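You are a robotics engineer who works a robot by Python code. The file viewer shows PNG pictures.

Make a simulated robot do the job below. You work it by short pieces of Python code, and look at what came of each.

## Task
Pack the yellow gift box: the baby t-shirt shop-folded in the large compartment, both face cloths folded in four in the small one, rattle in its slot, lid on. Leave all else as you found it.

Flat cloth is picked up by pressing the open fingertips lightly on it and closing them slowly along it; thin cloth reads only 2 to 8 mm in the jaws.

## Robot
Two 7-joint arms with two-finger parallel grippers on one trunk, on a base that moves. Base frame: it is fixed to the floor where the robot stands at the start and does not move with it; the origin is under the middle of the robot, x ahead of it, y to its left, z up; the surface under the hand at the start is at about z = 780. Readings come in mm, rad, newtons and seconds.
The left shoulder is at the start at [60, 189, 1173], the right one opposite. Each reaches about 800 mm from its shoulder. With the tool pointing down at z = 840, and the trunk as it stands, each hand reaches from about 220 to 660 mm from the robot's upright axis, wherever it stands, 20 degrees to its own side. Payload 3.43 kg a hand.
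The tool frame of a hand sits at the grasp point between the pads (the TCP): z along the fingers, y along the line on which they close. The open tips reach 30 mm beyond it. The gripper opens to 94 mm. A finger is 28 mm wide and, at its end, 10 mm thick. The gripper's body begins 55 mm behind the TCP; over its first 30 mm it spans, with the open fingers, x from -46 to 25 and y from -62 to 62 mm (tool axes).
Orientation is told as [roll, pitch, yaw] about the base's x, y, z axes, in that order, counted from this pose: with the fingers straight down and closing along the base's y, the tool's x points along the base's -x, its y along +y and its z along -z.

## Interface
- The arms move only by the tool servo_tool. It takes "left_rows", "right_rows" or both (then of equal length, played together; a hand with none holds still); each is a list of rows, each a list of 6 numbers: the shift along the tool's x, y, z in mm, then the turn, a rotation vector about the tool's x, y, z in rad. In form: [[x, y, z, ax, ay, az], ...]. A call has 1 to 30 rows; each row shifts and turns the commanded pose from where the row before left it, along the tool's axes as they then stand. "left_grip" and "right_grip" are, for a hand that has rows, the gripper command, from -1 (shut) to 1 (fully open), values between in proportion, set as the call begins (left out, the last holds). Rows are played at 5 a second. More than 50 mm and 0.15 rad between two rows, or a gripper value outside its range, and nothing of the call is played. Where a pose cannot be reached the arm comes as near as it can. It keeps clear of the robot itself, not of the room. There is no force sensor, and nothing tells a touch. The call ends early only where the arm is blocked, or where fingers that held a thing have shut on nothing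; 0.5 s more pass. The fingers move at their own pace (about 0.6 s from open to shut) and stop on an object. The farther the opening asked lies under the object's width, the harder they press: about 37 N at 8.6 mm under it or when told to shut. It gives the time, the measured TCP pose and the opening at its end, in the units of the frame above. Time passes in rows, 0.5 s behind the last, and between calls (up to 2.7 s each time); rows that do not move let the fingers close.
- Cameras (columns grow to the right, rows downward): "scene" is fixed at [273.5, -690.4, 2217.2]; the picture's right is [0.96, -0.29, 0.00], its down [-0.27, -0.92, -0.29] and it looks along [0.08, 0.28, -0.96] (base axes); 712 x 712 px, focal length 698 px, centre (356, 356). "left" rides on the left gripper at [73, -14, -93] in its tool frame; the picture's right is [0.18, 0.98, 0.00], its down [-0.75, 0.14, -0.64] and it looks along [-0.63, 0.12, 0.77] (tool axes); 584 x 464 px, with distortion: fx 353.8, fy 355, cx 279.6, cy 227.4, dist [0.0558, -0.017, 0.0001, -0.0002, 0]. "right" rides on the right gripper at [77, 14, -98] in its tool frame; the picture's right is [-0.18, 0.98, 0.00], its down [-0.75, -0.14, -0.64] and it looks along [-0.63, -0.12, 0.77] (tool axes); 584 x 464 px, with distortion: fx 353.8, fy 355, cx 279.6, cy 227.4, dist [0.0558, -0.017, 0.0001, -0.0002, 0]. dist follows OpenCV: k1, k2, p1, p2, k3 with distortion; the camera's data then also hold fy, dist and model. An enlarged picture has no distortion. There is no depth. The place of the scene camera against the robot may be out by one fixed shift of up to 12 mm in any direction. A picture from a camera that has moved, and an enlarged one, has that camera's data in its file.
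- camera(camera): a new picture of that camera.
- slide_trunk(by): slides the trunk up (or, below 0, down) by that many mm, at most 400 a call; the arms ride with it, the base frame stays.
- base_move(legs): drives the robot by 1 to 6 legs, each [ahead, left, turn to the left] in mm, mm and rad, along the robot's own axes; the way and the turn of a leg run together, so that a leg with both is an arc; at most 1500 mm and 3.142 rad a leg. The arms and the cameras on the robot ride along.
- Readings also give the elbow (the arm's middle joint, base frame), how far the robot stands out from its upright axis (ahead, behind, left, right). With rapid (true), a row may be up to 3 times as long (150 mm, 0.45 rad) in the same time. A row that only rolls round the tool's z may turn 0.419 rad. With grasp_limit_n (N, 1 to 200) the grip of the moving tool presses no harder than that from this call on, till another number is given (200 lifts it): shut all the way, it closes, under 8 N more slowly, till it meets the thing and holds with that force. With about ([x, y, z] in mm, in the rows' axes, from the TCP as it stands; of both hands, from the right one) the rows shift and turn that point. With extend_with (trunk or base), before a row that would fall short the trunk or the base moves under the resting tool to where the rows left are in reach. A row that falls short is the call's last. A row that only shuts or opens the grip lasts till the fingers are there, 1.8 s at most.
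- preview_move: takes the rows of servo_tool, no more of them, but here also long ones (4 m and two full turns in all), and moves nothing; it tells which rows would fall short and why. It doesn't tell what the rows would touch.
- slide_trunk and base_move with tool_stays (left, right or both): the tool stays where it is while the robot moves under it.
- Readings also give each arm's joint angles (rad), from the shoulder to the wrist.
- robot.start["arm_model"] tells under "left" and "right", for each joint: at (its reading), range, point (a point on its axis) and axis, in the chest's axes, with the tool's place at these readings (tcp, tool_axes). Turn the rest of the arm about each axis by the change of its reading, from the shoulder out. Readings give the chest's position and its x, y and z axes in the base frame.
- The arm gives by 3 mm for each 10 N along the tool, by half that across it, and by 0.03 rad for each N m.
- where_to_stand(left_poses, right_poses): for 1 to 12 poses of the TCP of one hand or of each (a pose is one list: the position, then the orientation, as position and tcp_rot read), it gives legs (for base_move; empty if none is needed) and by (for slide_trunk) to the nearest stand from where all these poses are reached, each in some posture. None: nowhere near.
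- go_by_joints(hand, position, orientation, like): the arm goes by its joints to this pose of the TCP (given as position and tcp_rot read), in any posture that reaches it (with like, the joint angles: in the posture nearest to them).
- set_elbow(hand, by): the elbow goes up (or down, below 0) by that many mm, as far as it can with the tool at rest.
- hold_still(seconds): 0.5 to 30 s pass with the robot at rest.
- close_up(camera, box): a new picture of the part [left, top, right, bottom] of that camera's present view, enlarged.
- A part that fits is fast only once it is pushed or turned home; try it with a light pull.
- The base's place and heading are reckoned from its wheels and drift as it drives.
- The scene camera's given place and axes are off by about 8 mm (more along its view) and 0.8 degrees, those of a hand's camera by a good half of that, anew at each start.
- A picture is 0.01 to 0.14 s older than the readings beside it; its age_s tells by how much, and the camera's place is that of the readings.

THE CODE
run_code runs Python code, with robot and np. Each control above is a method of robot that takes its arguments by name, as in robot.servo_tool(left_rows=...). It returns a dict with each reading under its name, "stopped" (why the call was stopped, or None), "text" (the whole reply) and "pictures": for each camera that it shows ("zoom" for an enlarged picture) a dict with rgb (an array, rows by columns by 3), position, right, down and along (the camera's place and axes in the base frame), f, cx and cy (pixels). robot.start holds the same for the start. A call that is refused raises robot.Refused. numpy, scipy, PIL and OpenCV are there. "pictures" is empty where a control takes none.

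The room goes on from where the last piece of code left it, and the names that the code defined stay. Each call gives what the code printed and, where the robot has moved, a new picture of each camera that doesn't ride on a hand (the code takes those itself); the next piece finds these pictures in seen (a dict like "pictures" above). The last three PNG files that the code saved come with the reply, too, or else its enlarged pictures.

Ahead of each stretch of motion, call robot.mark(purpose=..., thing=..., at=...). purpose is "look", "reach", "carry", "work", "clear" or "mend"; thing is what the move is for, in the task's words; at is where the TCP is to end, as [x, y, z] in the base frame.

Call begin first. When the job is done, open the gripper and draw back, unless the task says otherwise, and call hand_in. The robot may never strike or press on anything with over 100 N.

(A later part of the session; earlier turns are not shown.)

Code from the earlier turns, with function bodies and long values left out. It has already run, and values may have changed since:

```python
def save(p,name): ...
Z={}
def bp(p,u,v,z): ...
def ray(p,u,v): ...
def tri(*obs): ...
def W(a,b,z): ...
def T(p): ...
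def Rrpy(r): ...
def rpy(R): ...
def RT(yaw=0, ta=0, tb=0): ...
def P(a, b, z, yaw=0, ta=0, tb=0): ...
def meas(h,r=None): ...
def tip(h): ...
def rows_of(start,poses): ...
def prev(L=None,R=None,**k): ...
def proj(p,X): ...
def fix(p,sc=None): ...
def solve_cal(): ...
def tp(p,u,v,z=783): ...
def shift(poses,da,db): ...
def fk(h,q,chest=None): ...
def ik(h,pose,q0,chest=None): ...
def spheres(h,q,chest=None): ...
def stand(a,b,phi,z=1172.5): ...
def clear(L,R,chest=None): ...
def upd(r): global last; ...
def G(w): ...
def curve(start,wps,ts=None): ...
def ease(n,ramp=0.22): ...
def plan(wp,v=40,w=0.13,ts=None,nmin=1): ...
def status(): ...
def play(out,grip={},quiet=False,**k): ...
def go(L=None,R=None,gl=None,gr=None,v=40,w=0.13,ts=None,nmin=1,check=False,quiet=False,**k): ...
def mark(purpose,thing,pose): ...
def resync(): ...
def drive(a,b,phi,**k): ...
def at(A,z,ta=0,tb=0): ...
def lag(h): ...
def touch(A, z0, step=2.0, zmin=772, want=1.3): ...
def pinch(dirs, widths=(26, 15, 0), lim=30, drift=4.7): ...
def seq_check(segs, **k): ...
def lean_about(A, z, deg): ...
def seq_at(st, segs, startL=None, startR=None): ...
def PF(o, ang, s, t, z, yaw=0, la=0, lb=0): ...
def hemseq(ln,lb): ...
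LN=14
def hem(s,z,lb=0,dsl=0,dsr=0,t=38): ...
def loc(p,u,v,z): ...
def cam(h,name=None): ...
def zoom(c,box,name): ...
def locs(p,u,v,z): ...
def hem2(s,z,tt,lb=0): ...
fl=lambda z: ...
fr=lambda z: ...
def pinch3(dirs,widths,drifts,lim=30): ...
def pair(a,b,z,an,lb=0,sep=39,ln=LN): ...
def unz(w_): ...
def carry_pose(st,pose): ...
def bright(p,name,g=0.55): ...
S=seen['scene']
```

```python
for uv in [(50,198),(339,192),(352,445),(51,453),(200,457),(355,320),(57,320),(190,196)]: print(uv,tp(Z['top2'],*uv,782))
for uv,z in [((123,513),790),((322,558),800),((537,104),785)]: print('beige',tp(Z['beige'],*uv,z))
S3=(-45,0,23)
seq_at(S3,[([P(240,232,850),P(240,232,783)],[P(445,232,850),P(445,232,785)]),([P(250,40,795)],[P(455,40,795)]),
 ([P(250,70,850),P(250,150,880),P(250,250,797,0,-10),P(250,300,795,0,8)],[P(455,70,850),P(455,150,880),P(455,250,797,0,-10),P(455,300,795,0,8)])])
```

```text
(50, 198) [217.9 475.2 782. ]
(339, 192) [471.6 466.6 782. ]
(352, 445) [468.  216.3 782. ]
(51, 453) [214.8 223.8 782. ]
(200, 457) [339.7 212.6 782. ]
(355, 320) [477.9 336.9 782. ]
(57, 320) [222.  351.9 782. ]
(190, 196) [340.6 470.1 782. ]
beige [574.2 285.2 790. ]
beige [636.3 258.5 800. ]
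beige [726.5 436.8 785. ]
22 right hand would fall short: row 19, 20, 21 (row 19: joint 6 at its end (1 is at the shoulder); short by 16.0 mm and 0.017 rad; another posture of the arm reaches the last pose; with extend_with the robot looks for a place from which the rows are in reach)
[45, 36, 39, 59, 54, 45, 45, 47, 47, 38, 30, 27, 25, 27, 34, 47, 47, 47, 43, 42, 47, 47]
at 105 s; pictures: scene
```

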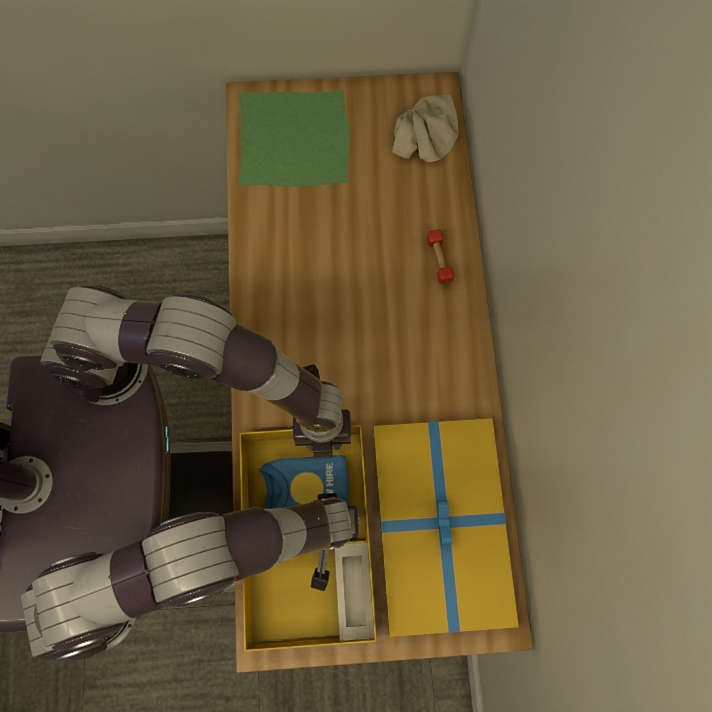

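```python
S3=(-38,20,23)
seq_at(S3,[([P(240,240,850),P(240,240,783)],[P(445,235,850),P(445,235,785)]),([P(255,30,795)],[P(460,25,795)]),
 ([P(255,60,850),P(255,140,880),P(255,225,797,0,-10),P(255,275,795,0,8)],[P(460,55,850),P(460,135,880),P(460,220,797,0,-5),P(460,270,795,0,8)])])
mark('reach','green face cloth',P(240,240,783))
drive(*S3);status()
cam('left');cam('right');zoom('scene',[225,400,405,580],'a')
```

```text
24 every row is in reach
[46, 39, 37, 51, 64, 50, 44, 46, 46, 45, 38, 34, 32, 29, 27, 27, 34, 47, 46, 46, 47, 47, 47, 47]
base [-39.   18.3   0. ] 23.557014989433313 None
left: tip [310.4 252.2 930. ] err [0. 0. 0.] rot 0.0 w 33.9 | right: tip [371.1 126.  931.3] err [0. 0. 0.] rot 0.0 w 33.9 |  t 108.5
at 109 s; pictures: scene, left.png, right.png, a.png
```

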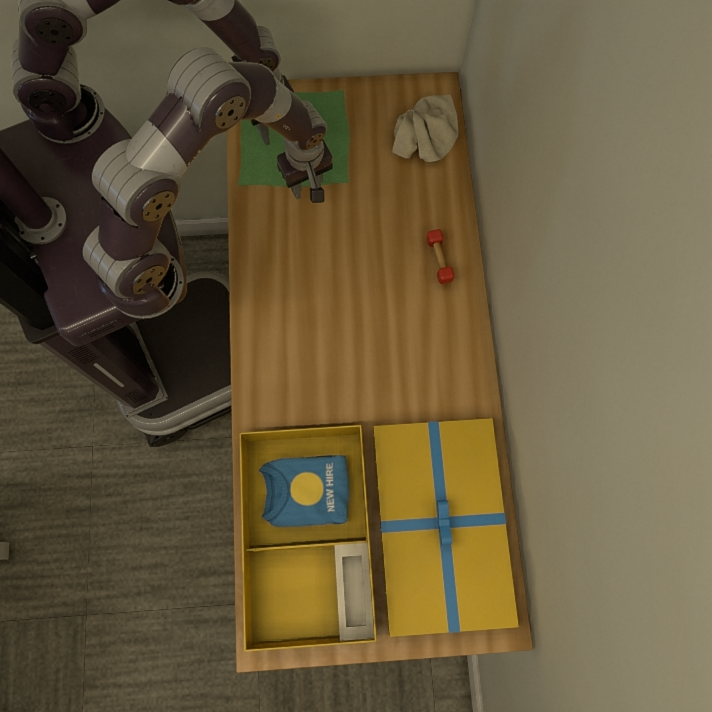

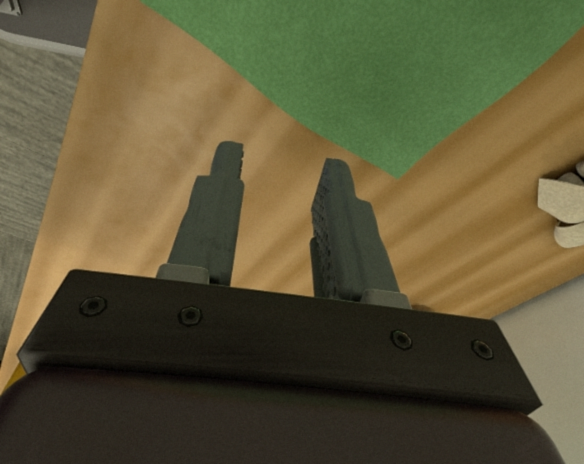

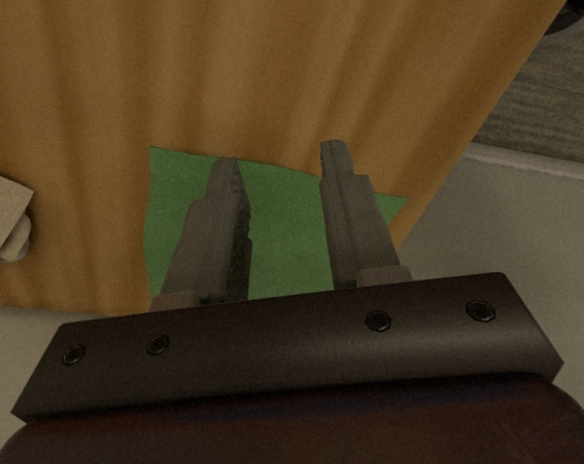

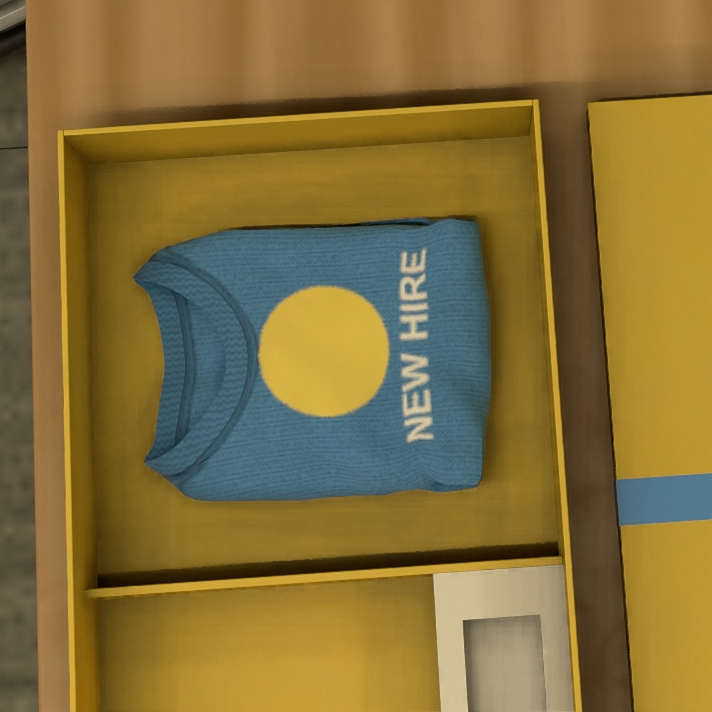

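```python
Z['l5']=Z['left'];Z['r5']=Z['right']
print('L',tp(Z['left'],398,179,781),tp(Z['left'],140,0,781),'C1',tp(Z['left'],538,207,790))
print('R',tp(Z['right'],148,146,783),tp(Z['right'],407,198,783),'C1',tp(Z['right'],33,191,790))
X,e=tri((Z['left'],398,179),(Z['right'],148,146));print(T(X),e)
go([P(243,243,835)],[P(448,238,835)],gl=30,gr=30,v=30,check='only')
```

```text
L [463.2 221.7 781. ] [222.6 221.6 781. ] C1 [585.3 276.3 790. ]
R [463.6 226.6 783. ] [218.2 227.7 783. ] C1 [562.7 294.9 790. ]
[461.5 223.7 785.6] [1.5238285425223939, 1.5238285425224631]
19 rows every row is in reach [(49, 0, 0), (43, 0, 0), (33, 0, 0), (44, 0, 0), (37, 0, 0), (34, 0, 0), (47, 0, 0), (47, 0, 0)]
at 109 s; pictures: scene
```

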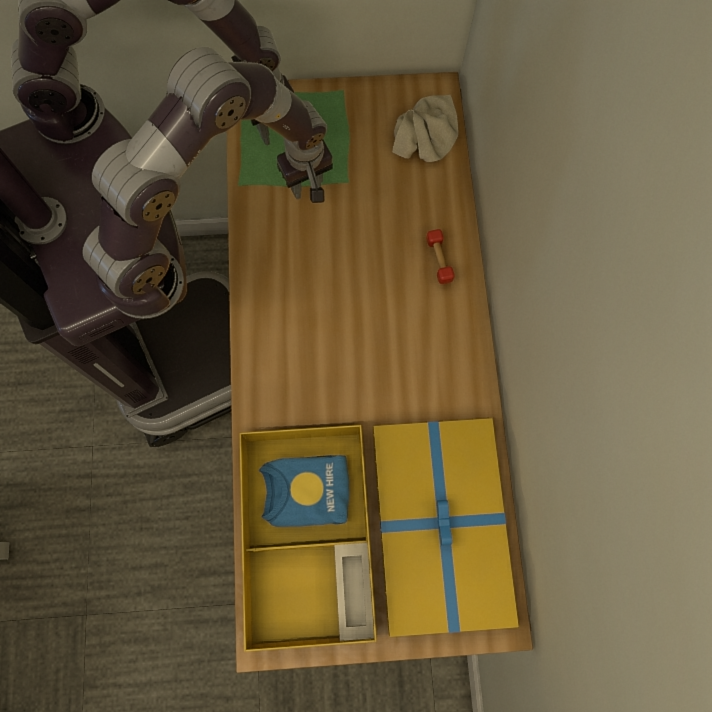

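```python
go([P(238,242,822)],[P(442,244,822)],gl=30,gr=30,v=30,w=0.145,check=True)
cam('left');cam('right')
```

```text
left: tip [237.6 242.4 822.3] err [-0.5  0.4  0.3] rot 0.2 w 30.0 | right: tip [441.8 243.6 821.9] err [-0.3 -0.2 -0.1] rot 0.3 w 30.0 |  t 112.3
at 112 s; pictures: scene, left.png, right.png
```

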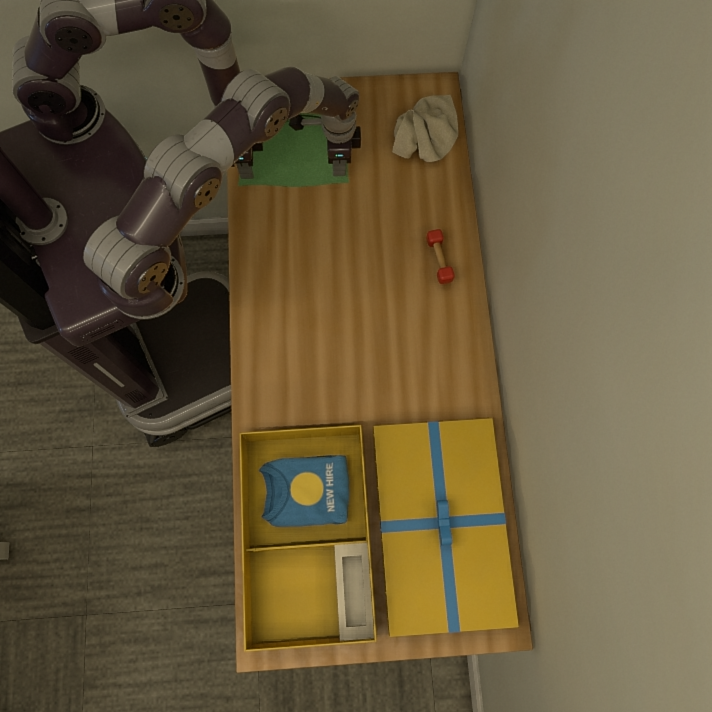

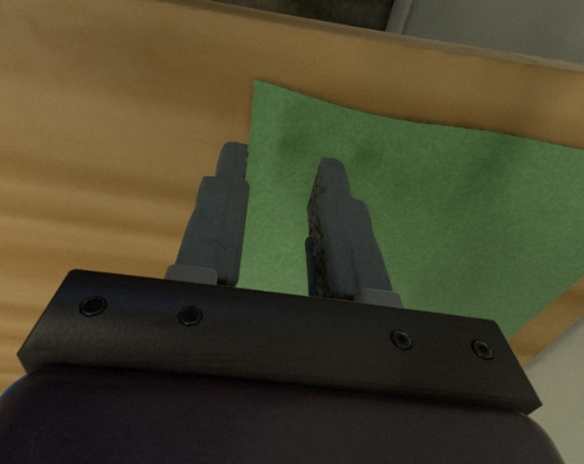

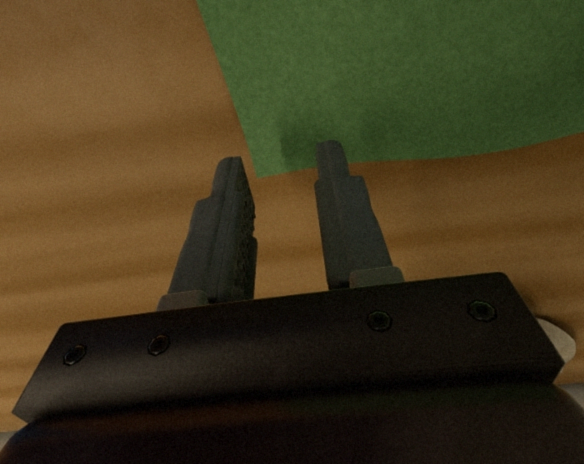

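```python
cl=tp(Z['left'],254,79,782);cl2=tp(Z['left'],250,130,782);cr=tp(Z['right'],256,178,784);cr2=tp(Z['right'],240,130,784)
print(cl,cl2,cr,cr2)
LA=(cl[0]+21,cl2[1]+21,0);RA=(cr[0]-20,cr2[1]+21.5,0);print(LA,RA)
go([at(LA,784.5)],[at(RA,786.5)],v=14)
zz=touch({'left':lambda z:at(LA,z),'right':lambda z:at(RA,z)},{'left':784.5,'right':786.5},step=3,want=1.5,zmin=775)
cam('left');cam('right')
```

```text
[217.  227.7 782. ] [240.9 228.9 782. ] [463.8 223.2 784. ] [435.4 221.8 784. ]
(np.float64(237.99745825677186), np.float64(249.94181396668537), 0) (np.float64(443.8362349752039), np.float64(243.30583794911428), 0)
left: tip [238.3 250.5 784.2] err [ 0.2  0.7 -0.3] rot 0.2 w 30.0 | right: tip [444.3 242.7 786.2] err [ 0.5 -0.5 -0.3] rot 0.3 w 30.0 |  t 113.4
{'left': (781.5, np.float64(782.0), 0.5), 'right': (783.5, np.float64(784.0), 0.5)}
{'left': (778.5, np.float64(781.0), 2.5), 'right': (780.5, np.float64(783.5), 3.0)}
at 114 s; pictures: scene, left.png, right.png
```

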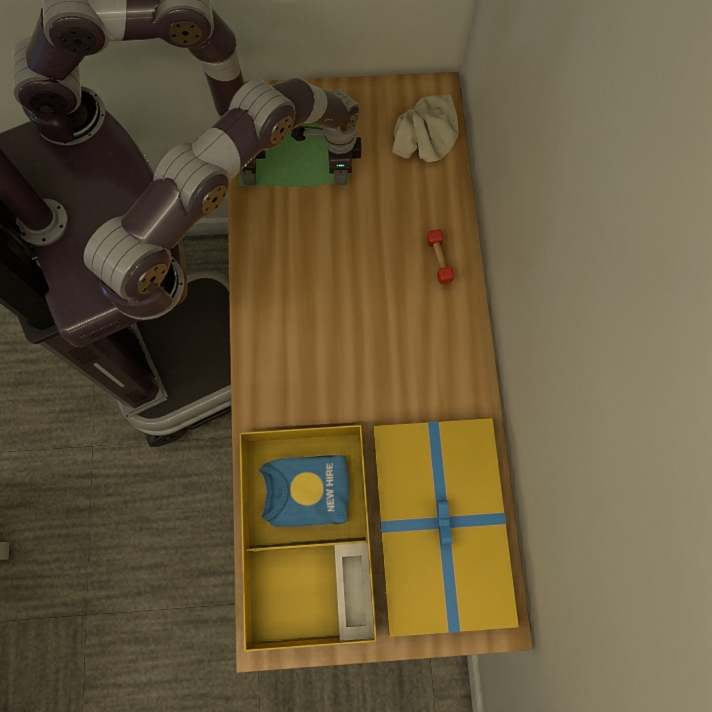

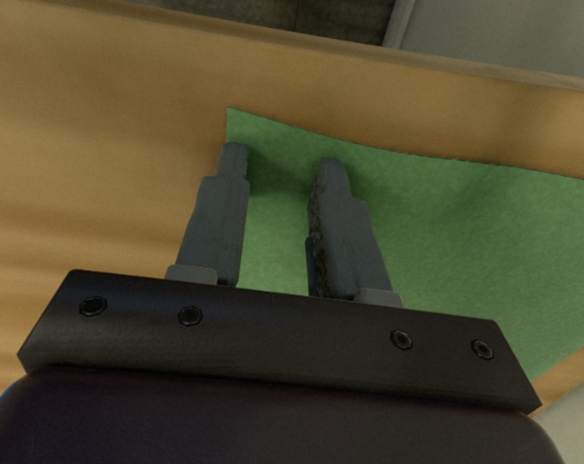

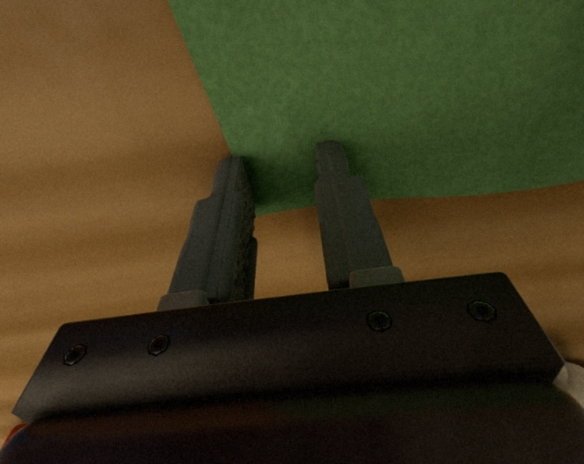

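```python
pinch({'left':(0,1),'right':(0,1)},widths=(18,0),drift=0)
cam('left');cam('right')
```

```text
left: tip [238.9 250.3 781. ] err [0.7 0.4 2.5] rot 0.3 w 17.2 | right: tip [444.  243.4 783.5] err [0.  0.1 3. ] rot 0.3 w 17.6 |  t 115.4
left: tip [239.3 250.5 781. ] err [1.1 0.7 2.5] rot 0.5 w 2.3 | right: tip [443.8 243.4 783.5] err [-0.2  0.1  3. ] rot 0.3 w 4.7 |  t 116.6
at 117 s; pictures: scene, left.png, right.png
```

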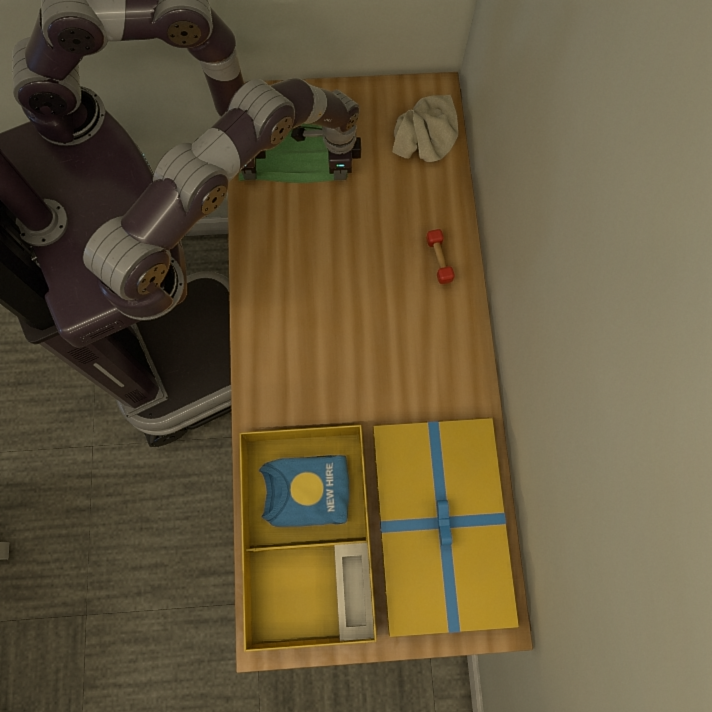

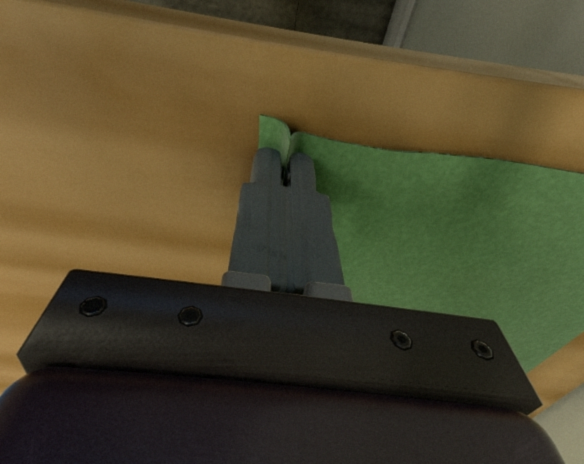

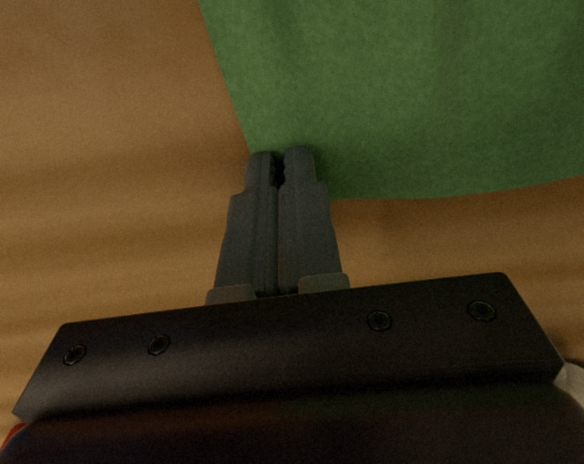

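```python
bright(zoom('right',[200,90,380,240],'a'),'a.png',.6);zoom('scene',[230,110,380,210],'b')
```

```text
at 117 s; pictures: a.png, b.png
```

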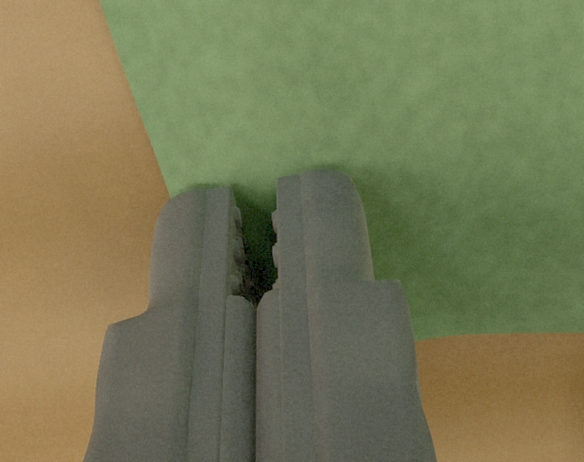

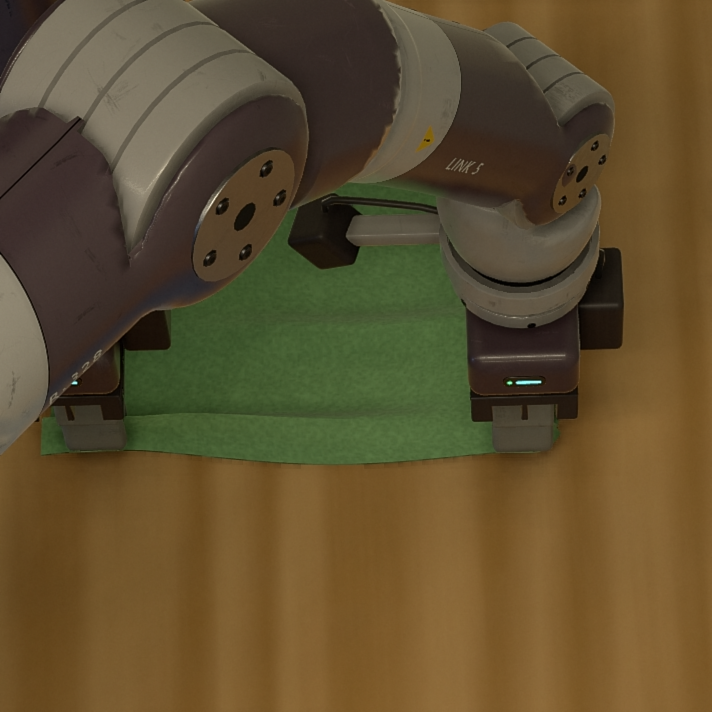

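```python
mark('mend','green face cloth',at(RA,792))
go(R=[at(RA,793)],nmin=2)
bright(zoom('right',[150,40,430,260],'a'),'a.png',.6)
```

```text
left: tip [239.2 250.5 781. ] err [1.1 0.7 2.5] rot 0.5 w 2.3 | right: tip [443.7 242.2 793. ] err [-0.2 -1.1  0. ] rot 0.2 w 3.9 |  t 117.5
at 117 s; pictures: scene, a.png
```

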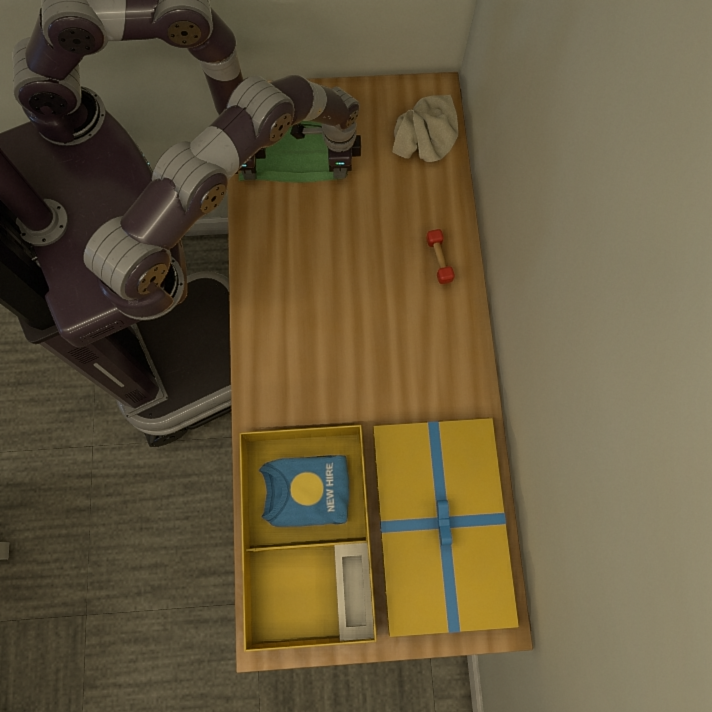

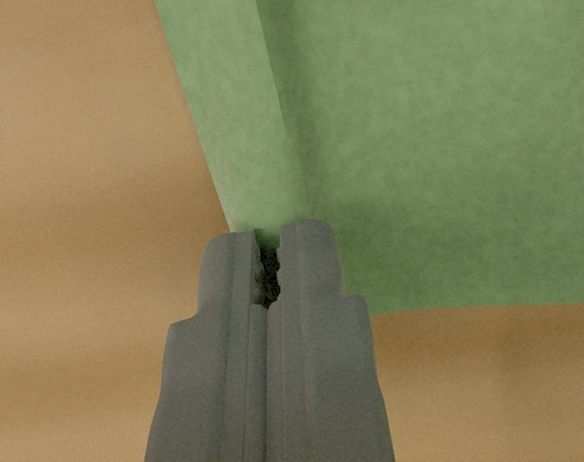

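```python
mark('carry','green face cloth',P(256,35,797))
go([P(240,225,796),P(256,36,797)],[P(446,218,798),P(462,29,799)],v=26,check=True)
cam('left');cam('right');zoom('scene',[220,110,420,290],'b')
```

```text
left: tip [255.5  37.1 797.4] err [-0.7  1.2  0.4] rot 0.5 w 2.3 | right: tip [461.6  28.  798.7] err [-0.4 -1.  -0.3] rot 0.1 w 3.9 |  t 121.0
at 121 s; pictures: scene, left.png, right.png, b.png
```

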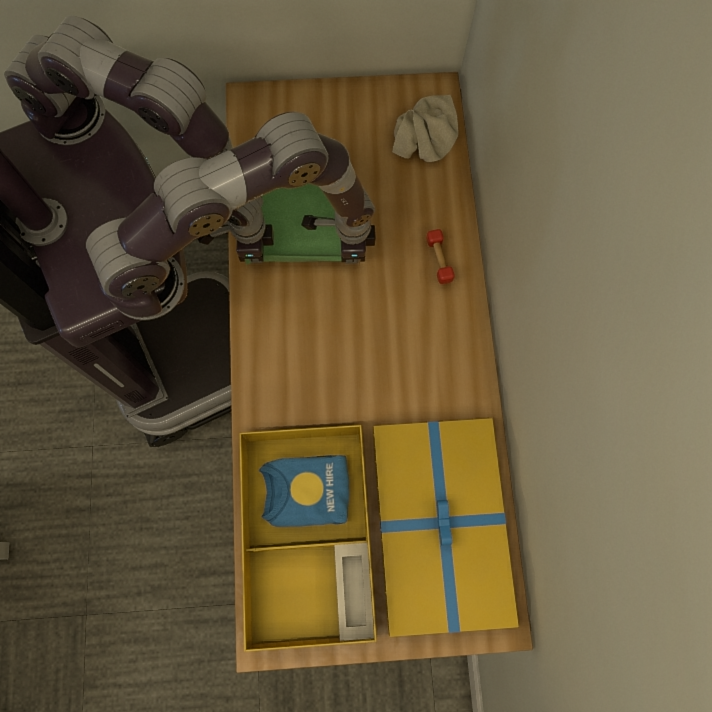

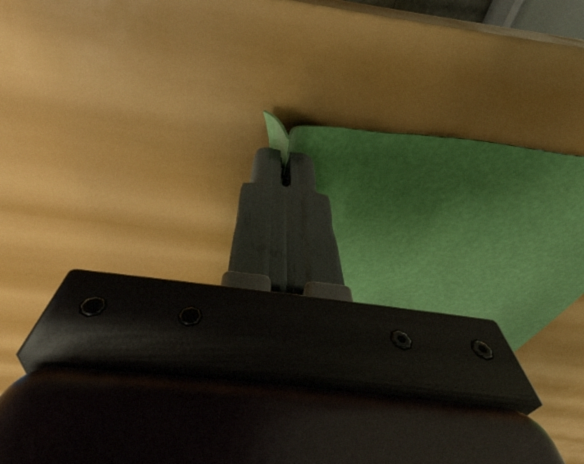

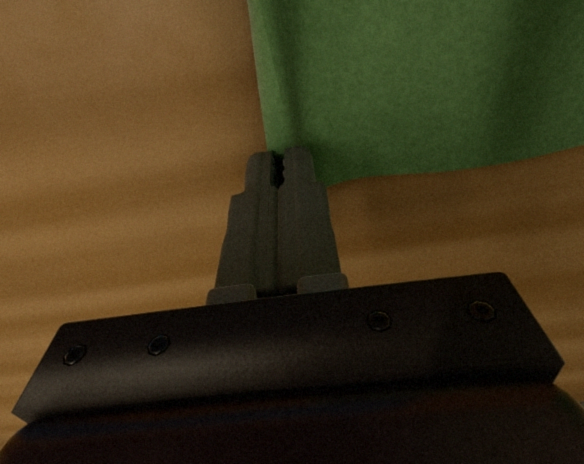

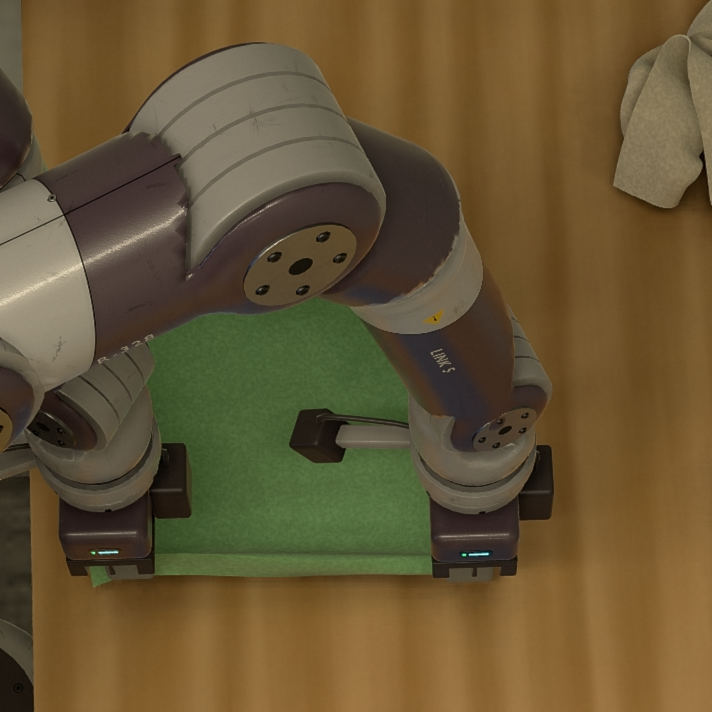

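```python
e=[tp(Z['left'],*uv,781) for uv in [(583,291),(521,345),(583,156),(400,134)]];print(e)
print([tp(Z['right'],*uv,784) for uv in [(583,146),(450,172)]])
be=(e[0][1]+e[1][1])/2
Lw=[P(256,62,845),P(254,135,880),P(252,be-60,838,0,-5),P(251,be-33,793,0,-8)]
Rw=[P(462,55,847),P(460,128,882),P(458,be-64,840,0,-4),P(457,be-37,795,0,-6)]
go(Lw,Rw,v=24,check='only')
```

```text
[array([312.6, 227.3, 781. ]), array([370.9, 227.1, 781. ]), array([234.4, 165.3, 781. ]), array([237.9,  85.4, 781. ])]
[array([481.1, 154.6, 784. ]), array([483.4, 101. , 784. ])]
16 rows every row is in reach [(26, 0, 0), (33, 0, 0), (48, 0, 0), (48, 0, 0), (48, 0, 0), (48, 0, 0), (48, 0, 0)]
at 121 s; pictures: scene
```

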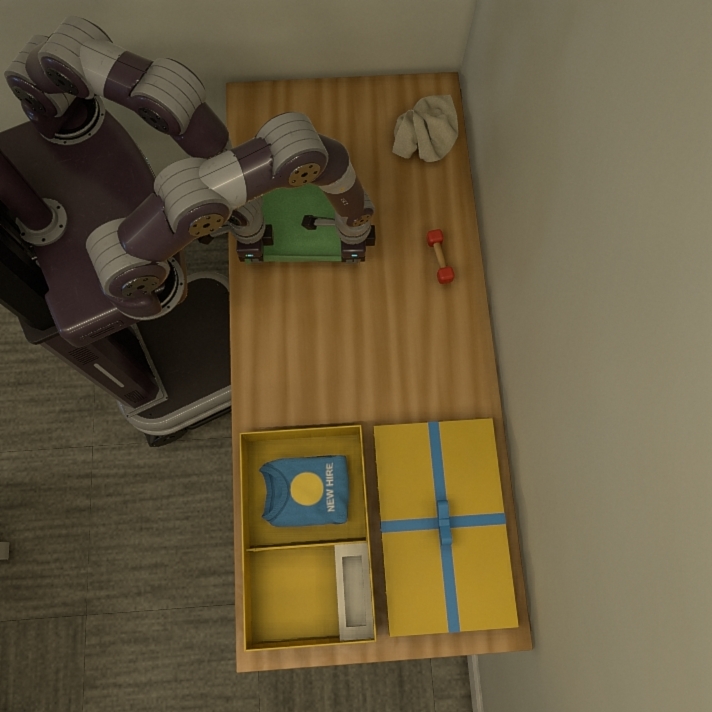

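```python
mark('work','green face cloth',Lw[-1])
go(Lw[:2]+[P(253,be-52,815,0,-6)],Rw[:2]+[P(459,be-56,817,0,-5)],v=24)
cam('left');cam('right');zoom('scene',[220,110,420,290],'b')
```

```text
left: tip [252.9 177.  814.5] err [-0.3  1.8 -0.5] rot 0.6 w 2.3 | right: tip [458.7 170.2 816.8] err [-0.3 -1.  -0.2] rot 0.2 w 1.6 |  t 125.2
at 125 s; pictures: scene, left.png, right.png, b.png
```

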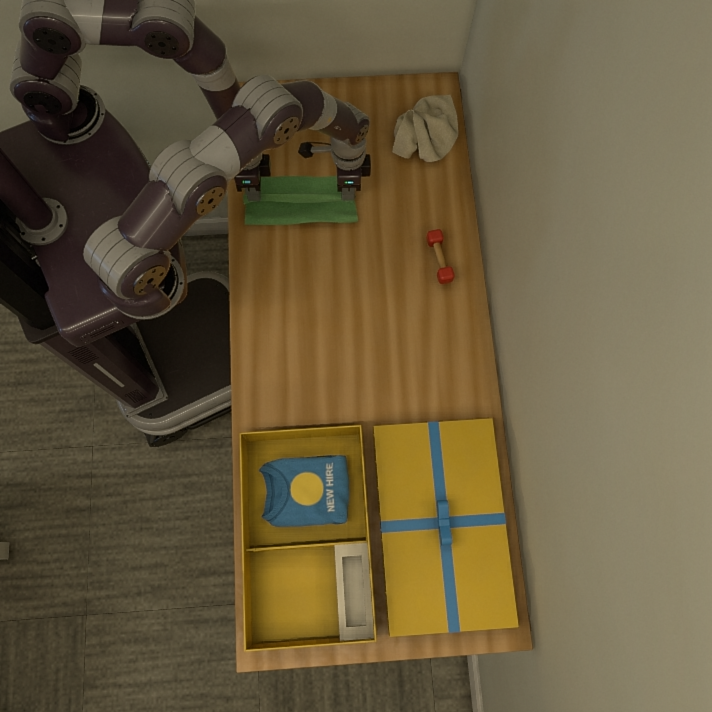

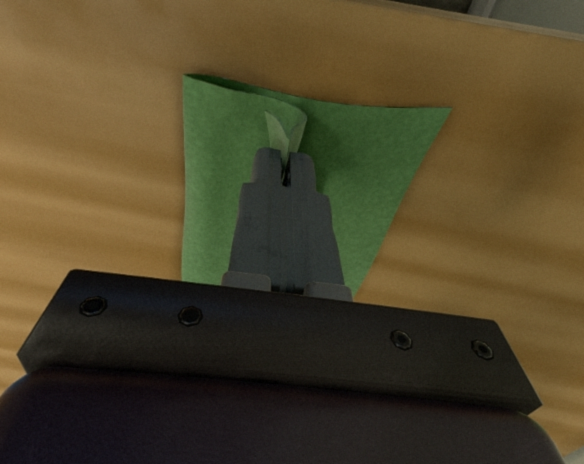

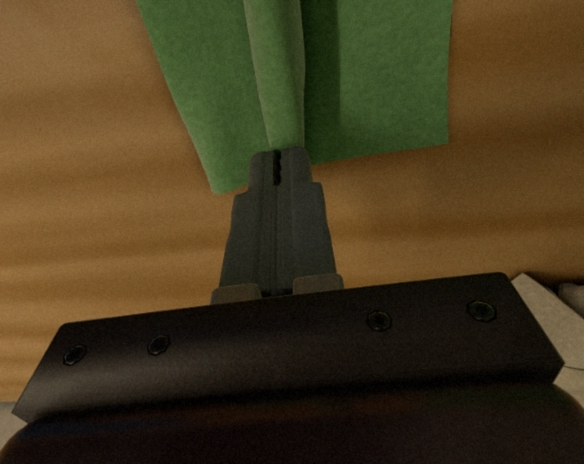

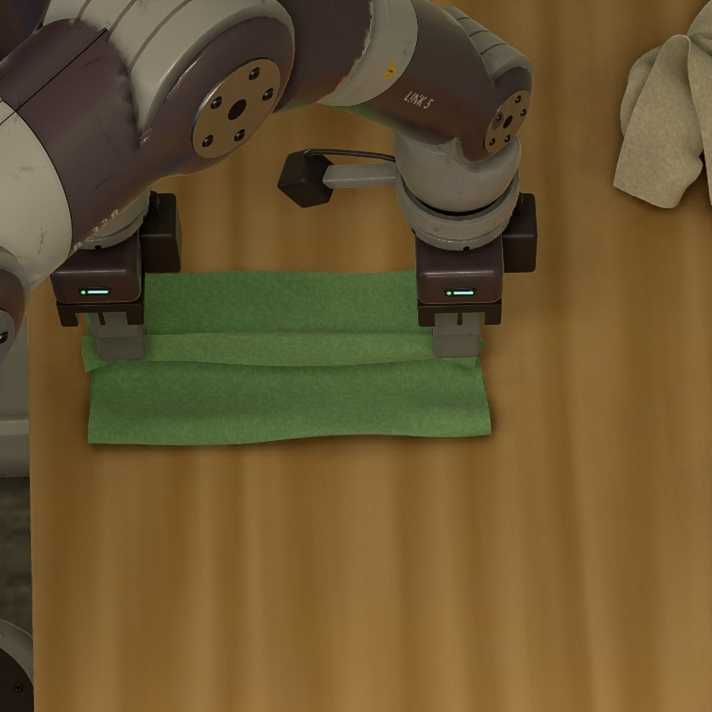

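```python
print([tp(Z['left'],*uv,z) for uv,z in [((453,108),781),((400,205),781),((184,75),786),((182,270),786),((265,111),812)]])
print([tp(Z['right'],*uv,z) for uv,z in [((448,143),784),((452,5),784),((214,194),790),((138,0),790)]])
print([tp(Z['b'],*uv,784) for uv in [(88,443),(491,433),(146,273),(415,271)]])
```

```text
[array([225.2, 243.9, 781. ]), array([277.3, 242.3, 781. ]), array([233.8, 130.1, 786. ]), array([355.4, 128.9, 786. ]), array([230.5, 167.7, 812. ])]
[array([472.6, 242.7, 784. ]), array([416.1, 237.6, 784. ]), array([482.1, 124.3, 790. ]), array([393. , 123.5, 790. ])]
[array([227.2, 122.8, 784. ]), array([483.2, 114.5, 784. ]), array([267. , 242.3, 784. ]), array([441.3, 233.4, 784. ])]
at 125 s; pictures: none, as the robot has not moved
```

```python
go([P(249,207,793,0,-10)],[P(454,208,795.5,0,-6)],v=14,check=True)
go([P(249,215,793,0,-4)],[P(454,216,795.5,0,-2)],gl=40,gr=40,nmin=3)
cam('left');cam('right');zoom('scene',[220,110,420,290],'b')
```

```text
left: tip [249.8 208.2 792.9] err [ 0.6  1.3 -0.1] rot 0.6 w 2.3 | right: tip [454.6 207.3 795.4] err [ 0.6 -0.7 -0.1] rot 0.3 w 1.6 |  t 127.2
left: tip [249.7 215.8 793. ] err [ 0.4  0.9 -0. ] rot 0.8 w 40.2 | right: tip [454.5 215.4 795.7] err [ 0.4 -0.5  0.2] rot 0.3 w 39.8 |  t 128.8
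at 129 s; pictures: scene, left.png, right.png, b.png
```

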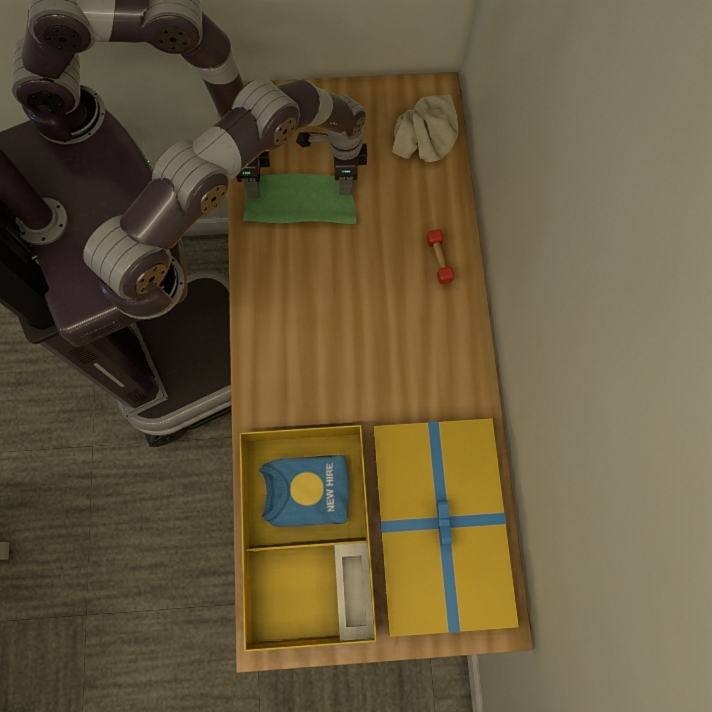

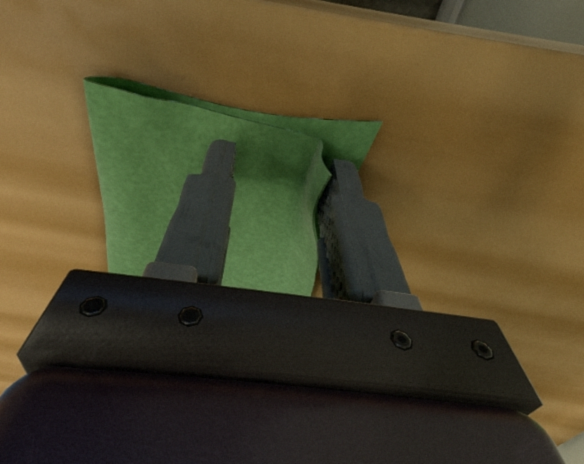

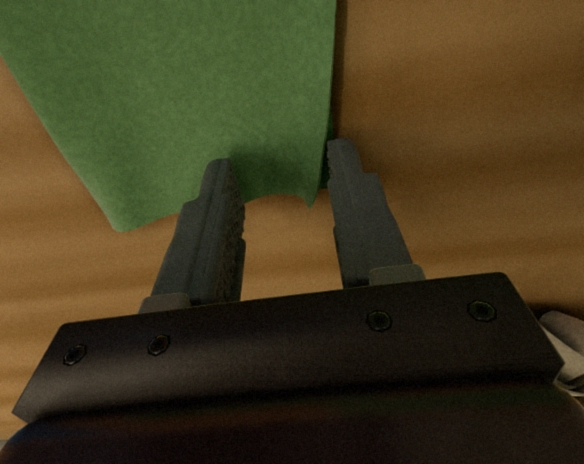

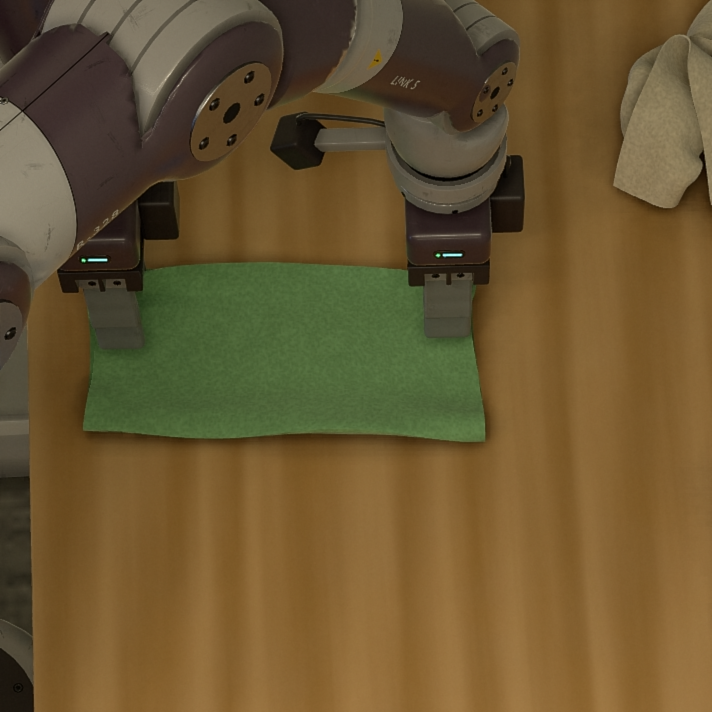

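```python
l,r=pair(249,186,822,0,0,sep=36)
Lw=[P(249,234,803,0,0),P(252,250,845,-15,-3),P(255,250,860,-60,-10),l]
Rw=[P(454,234,806,0,0),P(445,225,850,15,3),P(340,150,865,65,10),r]
mark('reach','green face cloth',l)
go(Lw,Rw,ts=[0,.12,.32,.68,1],v=32,w=.145,check='only')
go(Lw,Rw,ts=[0,.12,.32,.68,1],v=32,w=.145,check=True,gl=34,gr=34) if False else None
```

```text
21 rows every row is in reach [(47, 0, 0), (47, 0, 0), (42, 0, 0), (65, 0, 0), (48, 0, 0), (44, 0, 0), (34, 0, 0), (30, 0, 0)]
at 129 s; pictures: scene
```

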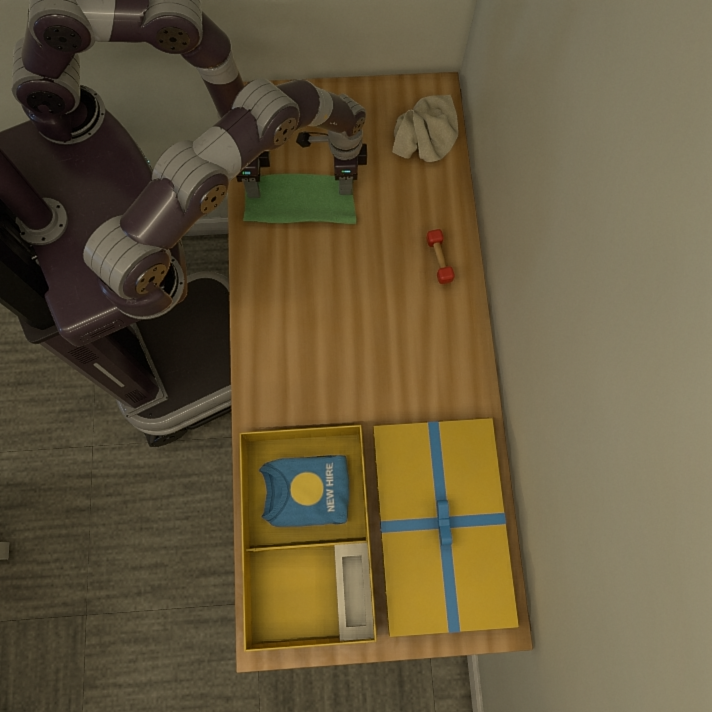

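```python
go(Lw,Rw,ts=[0,.12,.32,.68,1],v=32,w=.145)
cam('left');cam('right');zoom('scene',[220,110,420,290],'b')
```

```text
left: tip [248.1 223.5 821.9] err [ 0.5  1.5 -0.1] rot 0.4 w 40.2 | right: tip [250.6 149.5 823.4] err [-0.1 -0.3 -0.1] rot 0.5 w 39.8 |  t 133.4
at 133 s; pictures: scene, left.png, right.png, b.png
```

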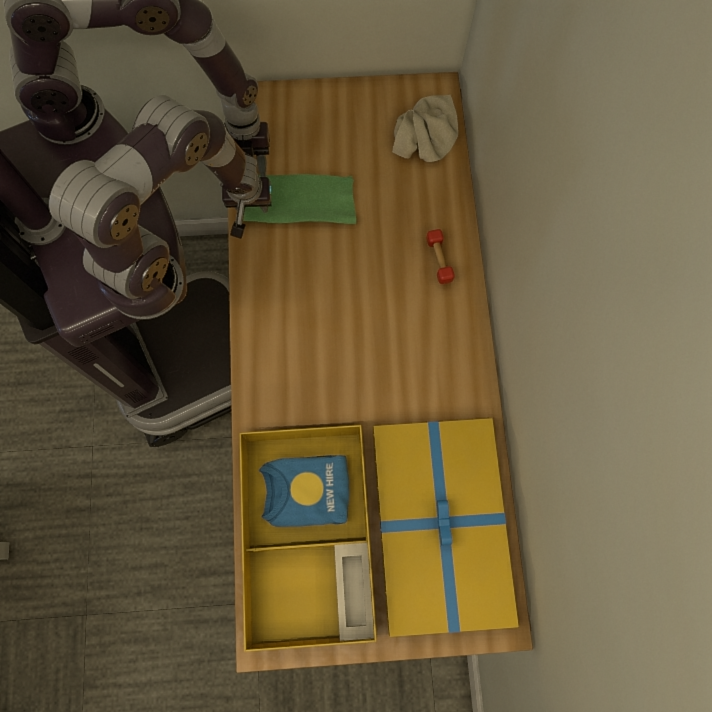

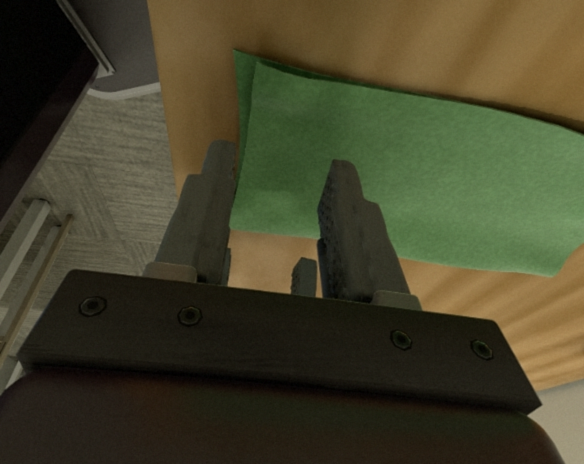

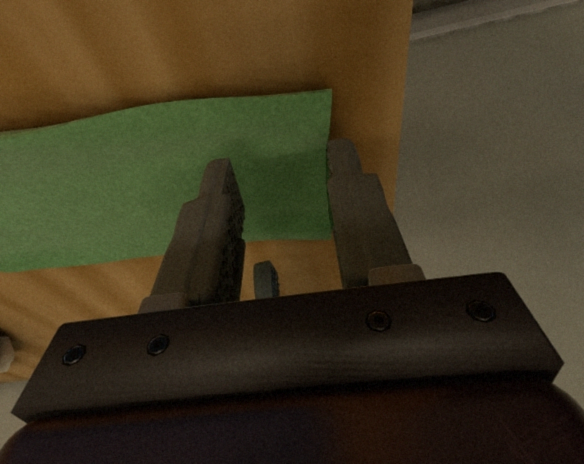

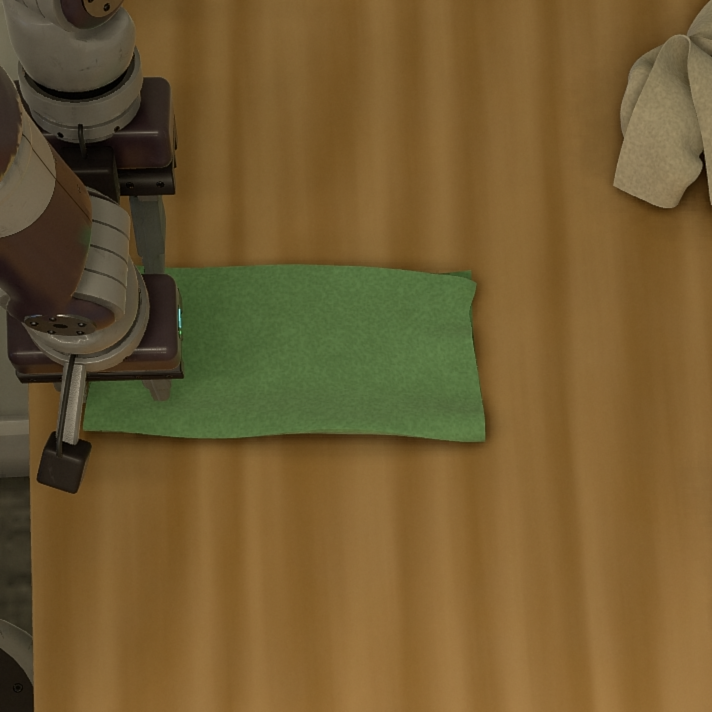

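```python
pl_=[tp(Z['left'],*uv,783) for uv in [(233,48),(256,60),(250,115),(230,229)]];pr_=[tp(Z['right'],*uv,786) for uv in [(332,89),(330,130),(331,238)]]
print(pl_,pr_)
aL=pl_[2][0]+6+18;aR=pr_[1][0]+6+18;bL=pl_[1][1]-20;bR=pr_[0][1]+24;print(aL,bL,aR,bR)
fl=lambda z:PF((aL,bL),0,0,0,z,-90,-LN); fr=lambda z:PF((aR,bR),0,0,0,z,90,LN)
go([fl(787.5)],[fr(789)],v=14,gl=36,gr=36,check=True)
zz=touch({'left':fl,'right':fr},{'left':787.5,'right':789},step=3.2,want=2.2,zmin=776)
cam('left');cam('right')
```

```text
[array([225.2, 247.5, 783. ]), array([234.7, 244.5, 783. ]), array([235., 218., 783.]), array([231.1, 124.3, 783. ])] [array([225.5, 139.3, 786. ]), array([227.9, 161.6, 786. ]), array([234. , 257.1, 786. ])]
258.959813968759 224.51140090790494 251.9385485115281 163.3242828301637
left: tip [259.2 225.1 787.2] err [ 0.2  0.7 -0.3] rot 0.4 w 36.3 | right: tip [251.  162.5 788.4] err [-1.1 -0.8 -0.6] rot 0.3 w 35.9 |  t 134.4
{'left': (784.3, np.float64(785.2), 0.9), 'right': (785.8, np.float64(787.1), 1.3)}
{'left': (781.0999999999999, np.float64(784.8), 3.7), 'right': (782.5999999999999, np.float64(786.7), 4.1)}
at 135 s; pictures: scene, left.png, right.png
```

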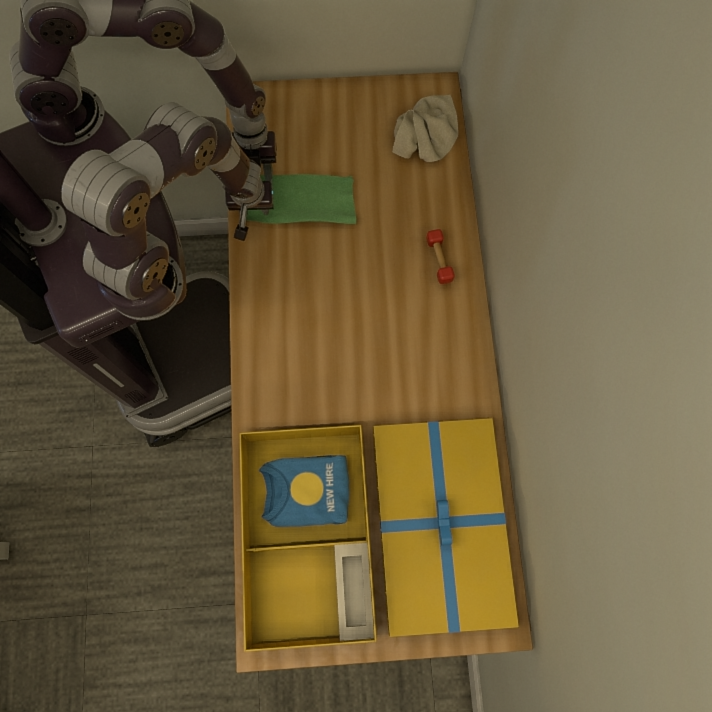

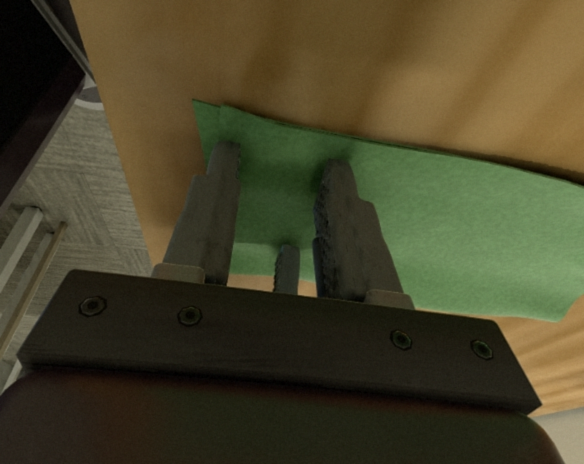

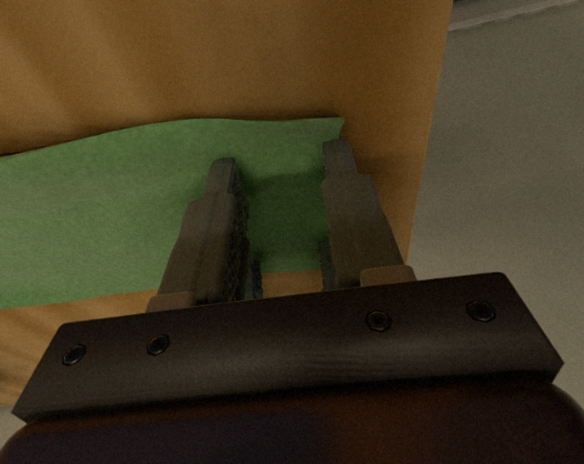

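```python
pinch({'left':(1,0),'right':(1,0)},widths=(25,14,0),drift=3.5)
cam('left');bright(cam('right'),'right.png',.7)
```

```text
left: tip [260.9 225.4 785. ] err [-1.7  0.8  3.9] rot 0.4 w 24.6 | right: tip [253.2 163.3 786.5] err [-2.  -0.2  3.9] rot 0.6 w 24.6 |  t 135.9
left: tip [265.7 225.  785. ] err [-0.4  0.5  3.9] rot 0.3 w 14.0 | right: tip [257.1 163.4 786.7] err [-1.9  0.1  4.1] rot 0.3 w 14.4 |  t 136.7
left: tip [269.  224.6 784.9] err [-0.5  0.1  3.8] rot 0.1 w 3.5 | right: tip [261.5 163.9 786.7] err [-0.9  0.6  4.1] rot 0.3 w 2.7 |  t 137.7
at 138 s; pictures: scene, left.png, right.png
```

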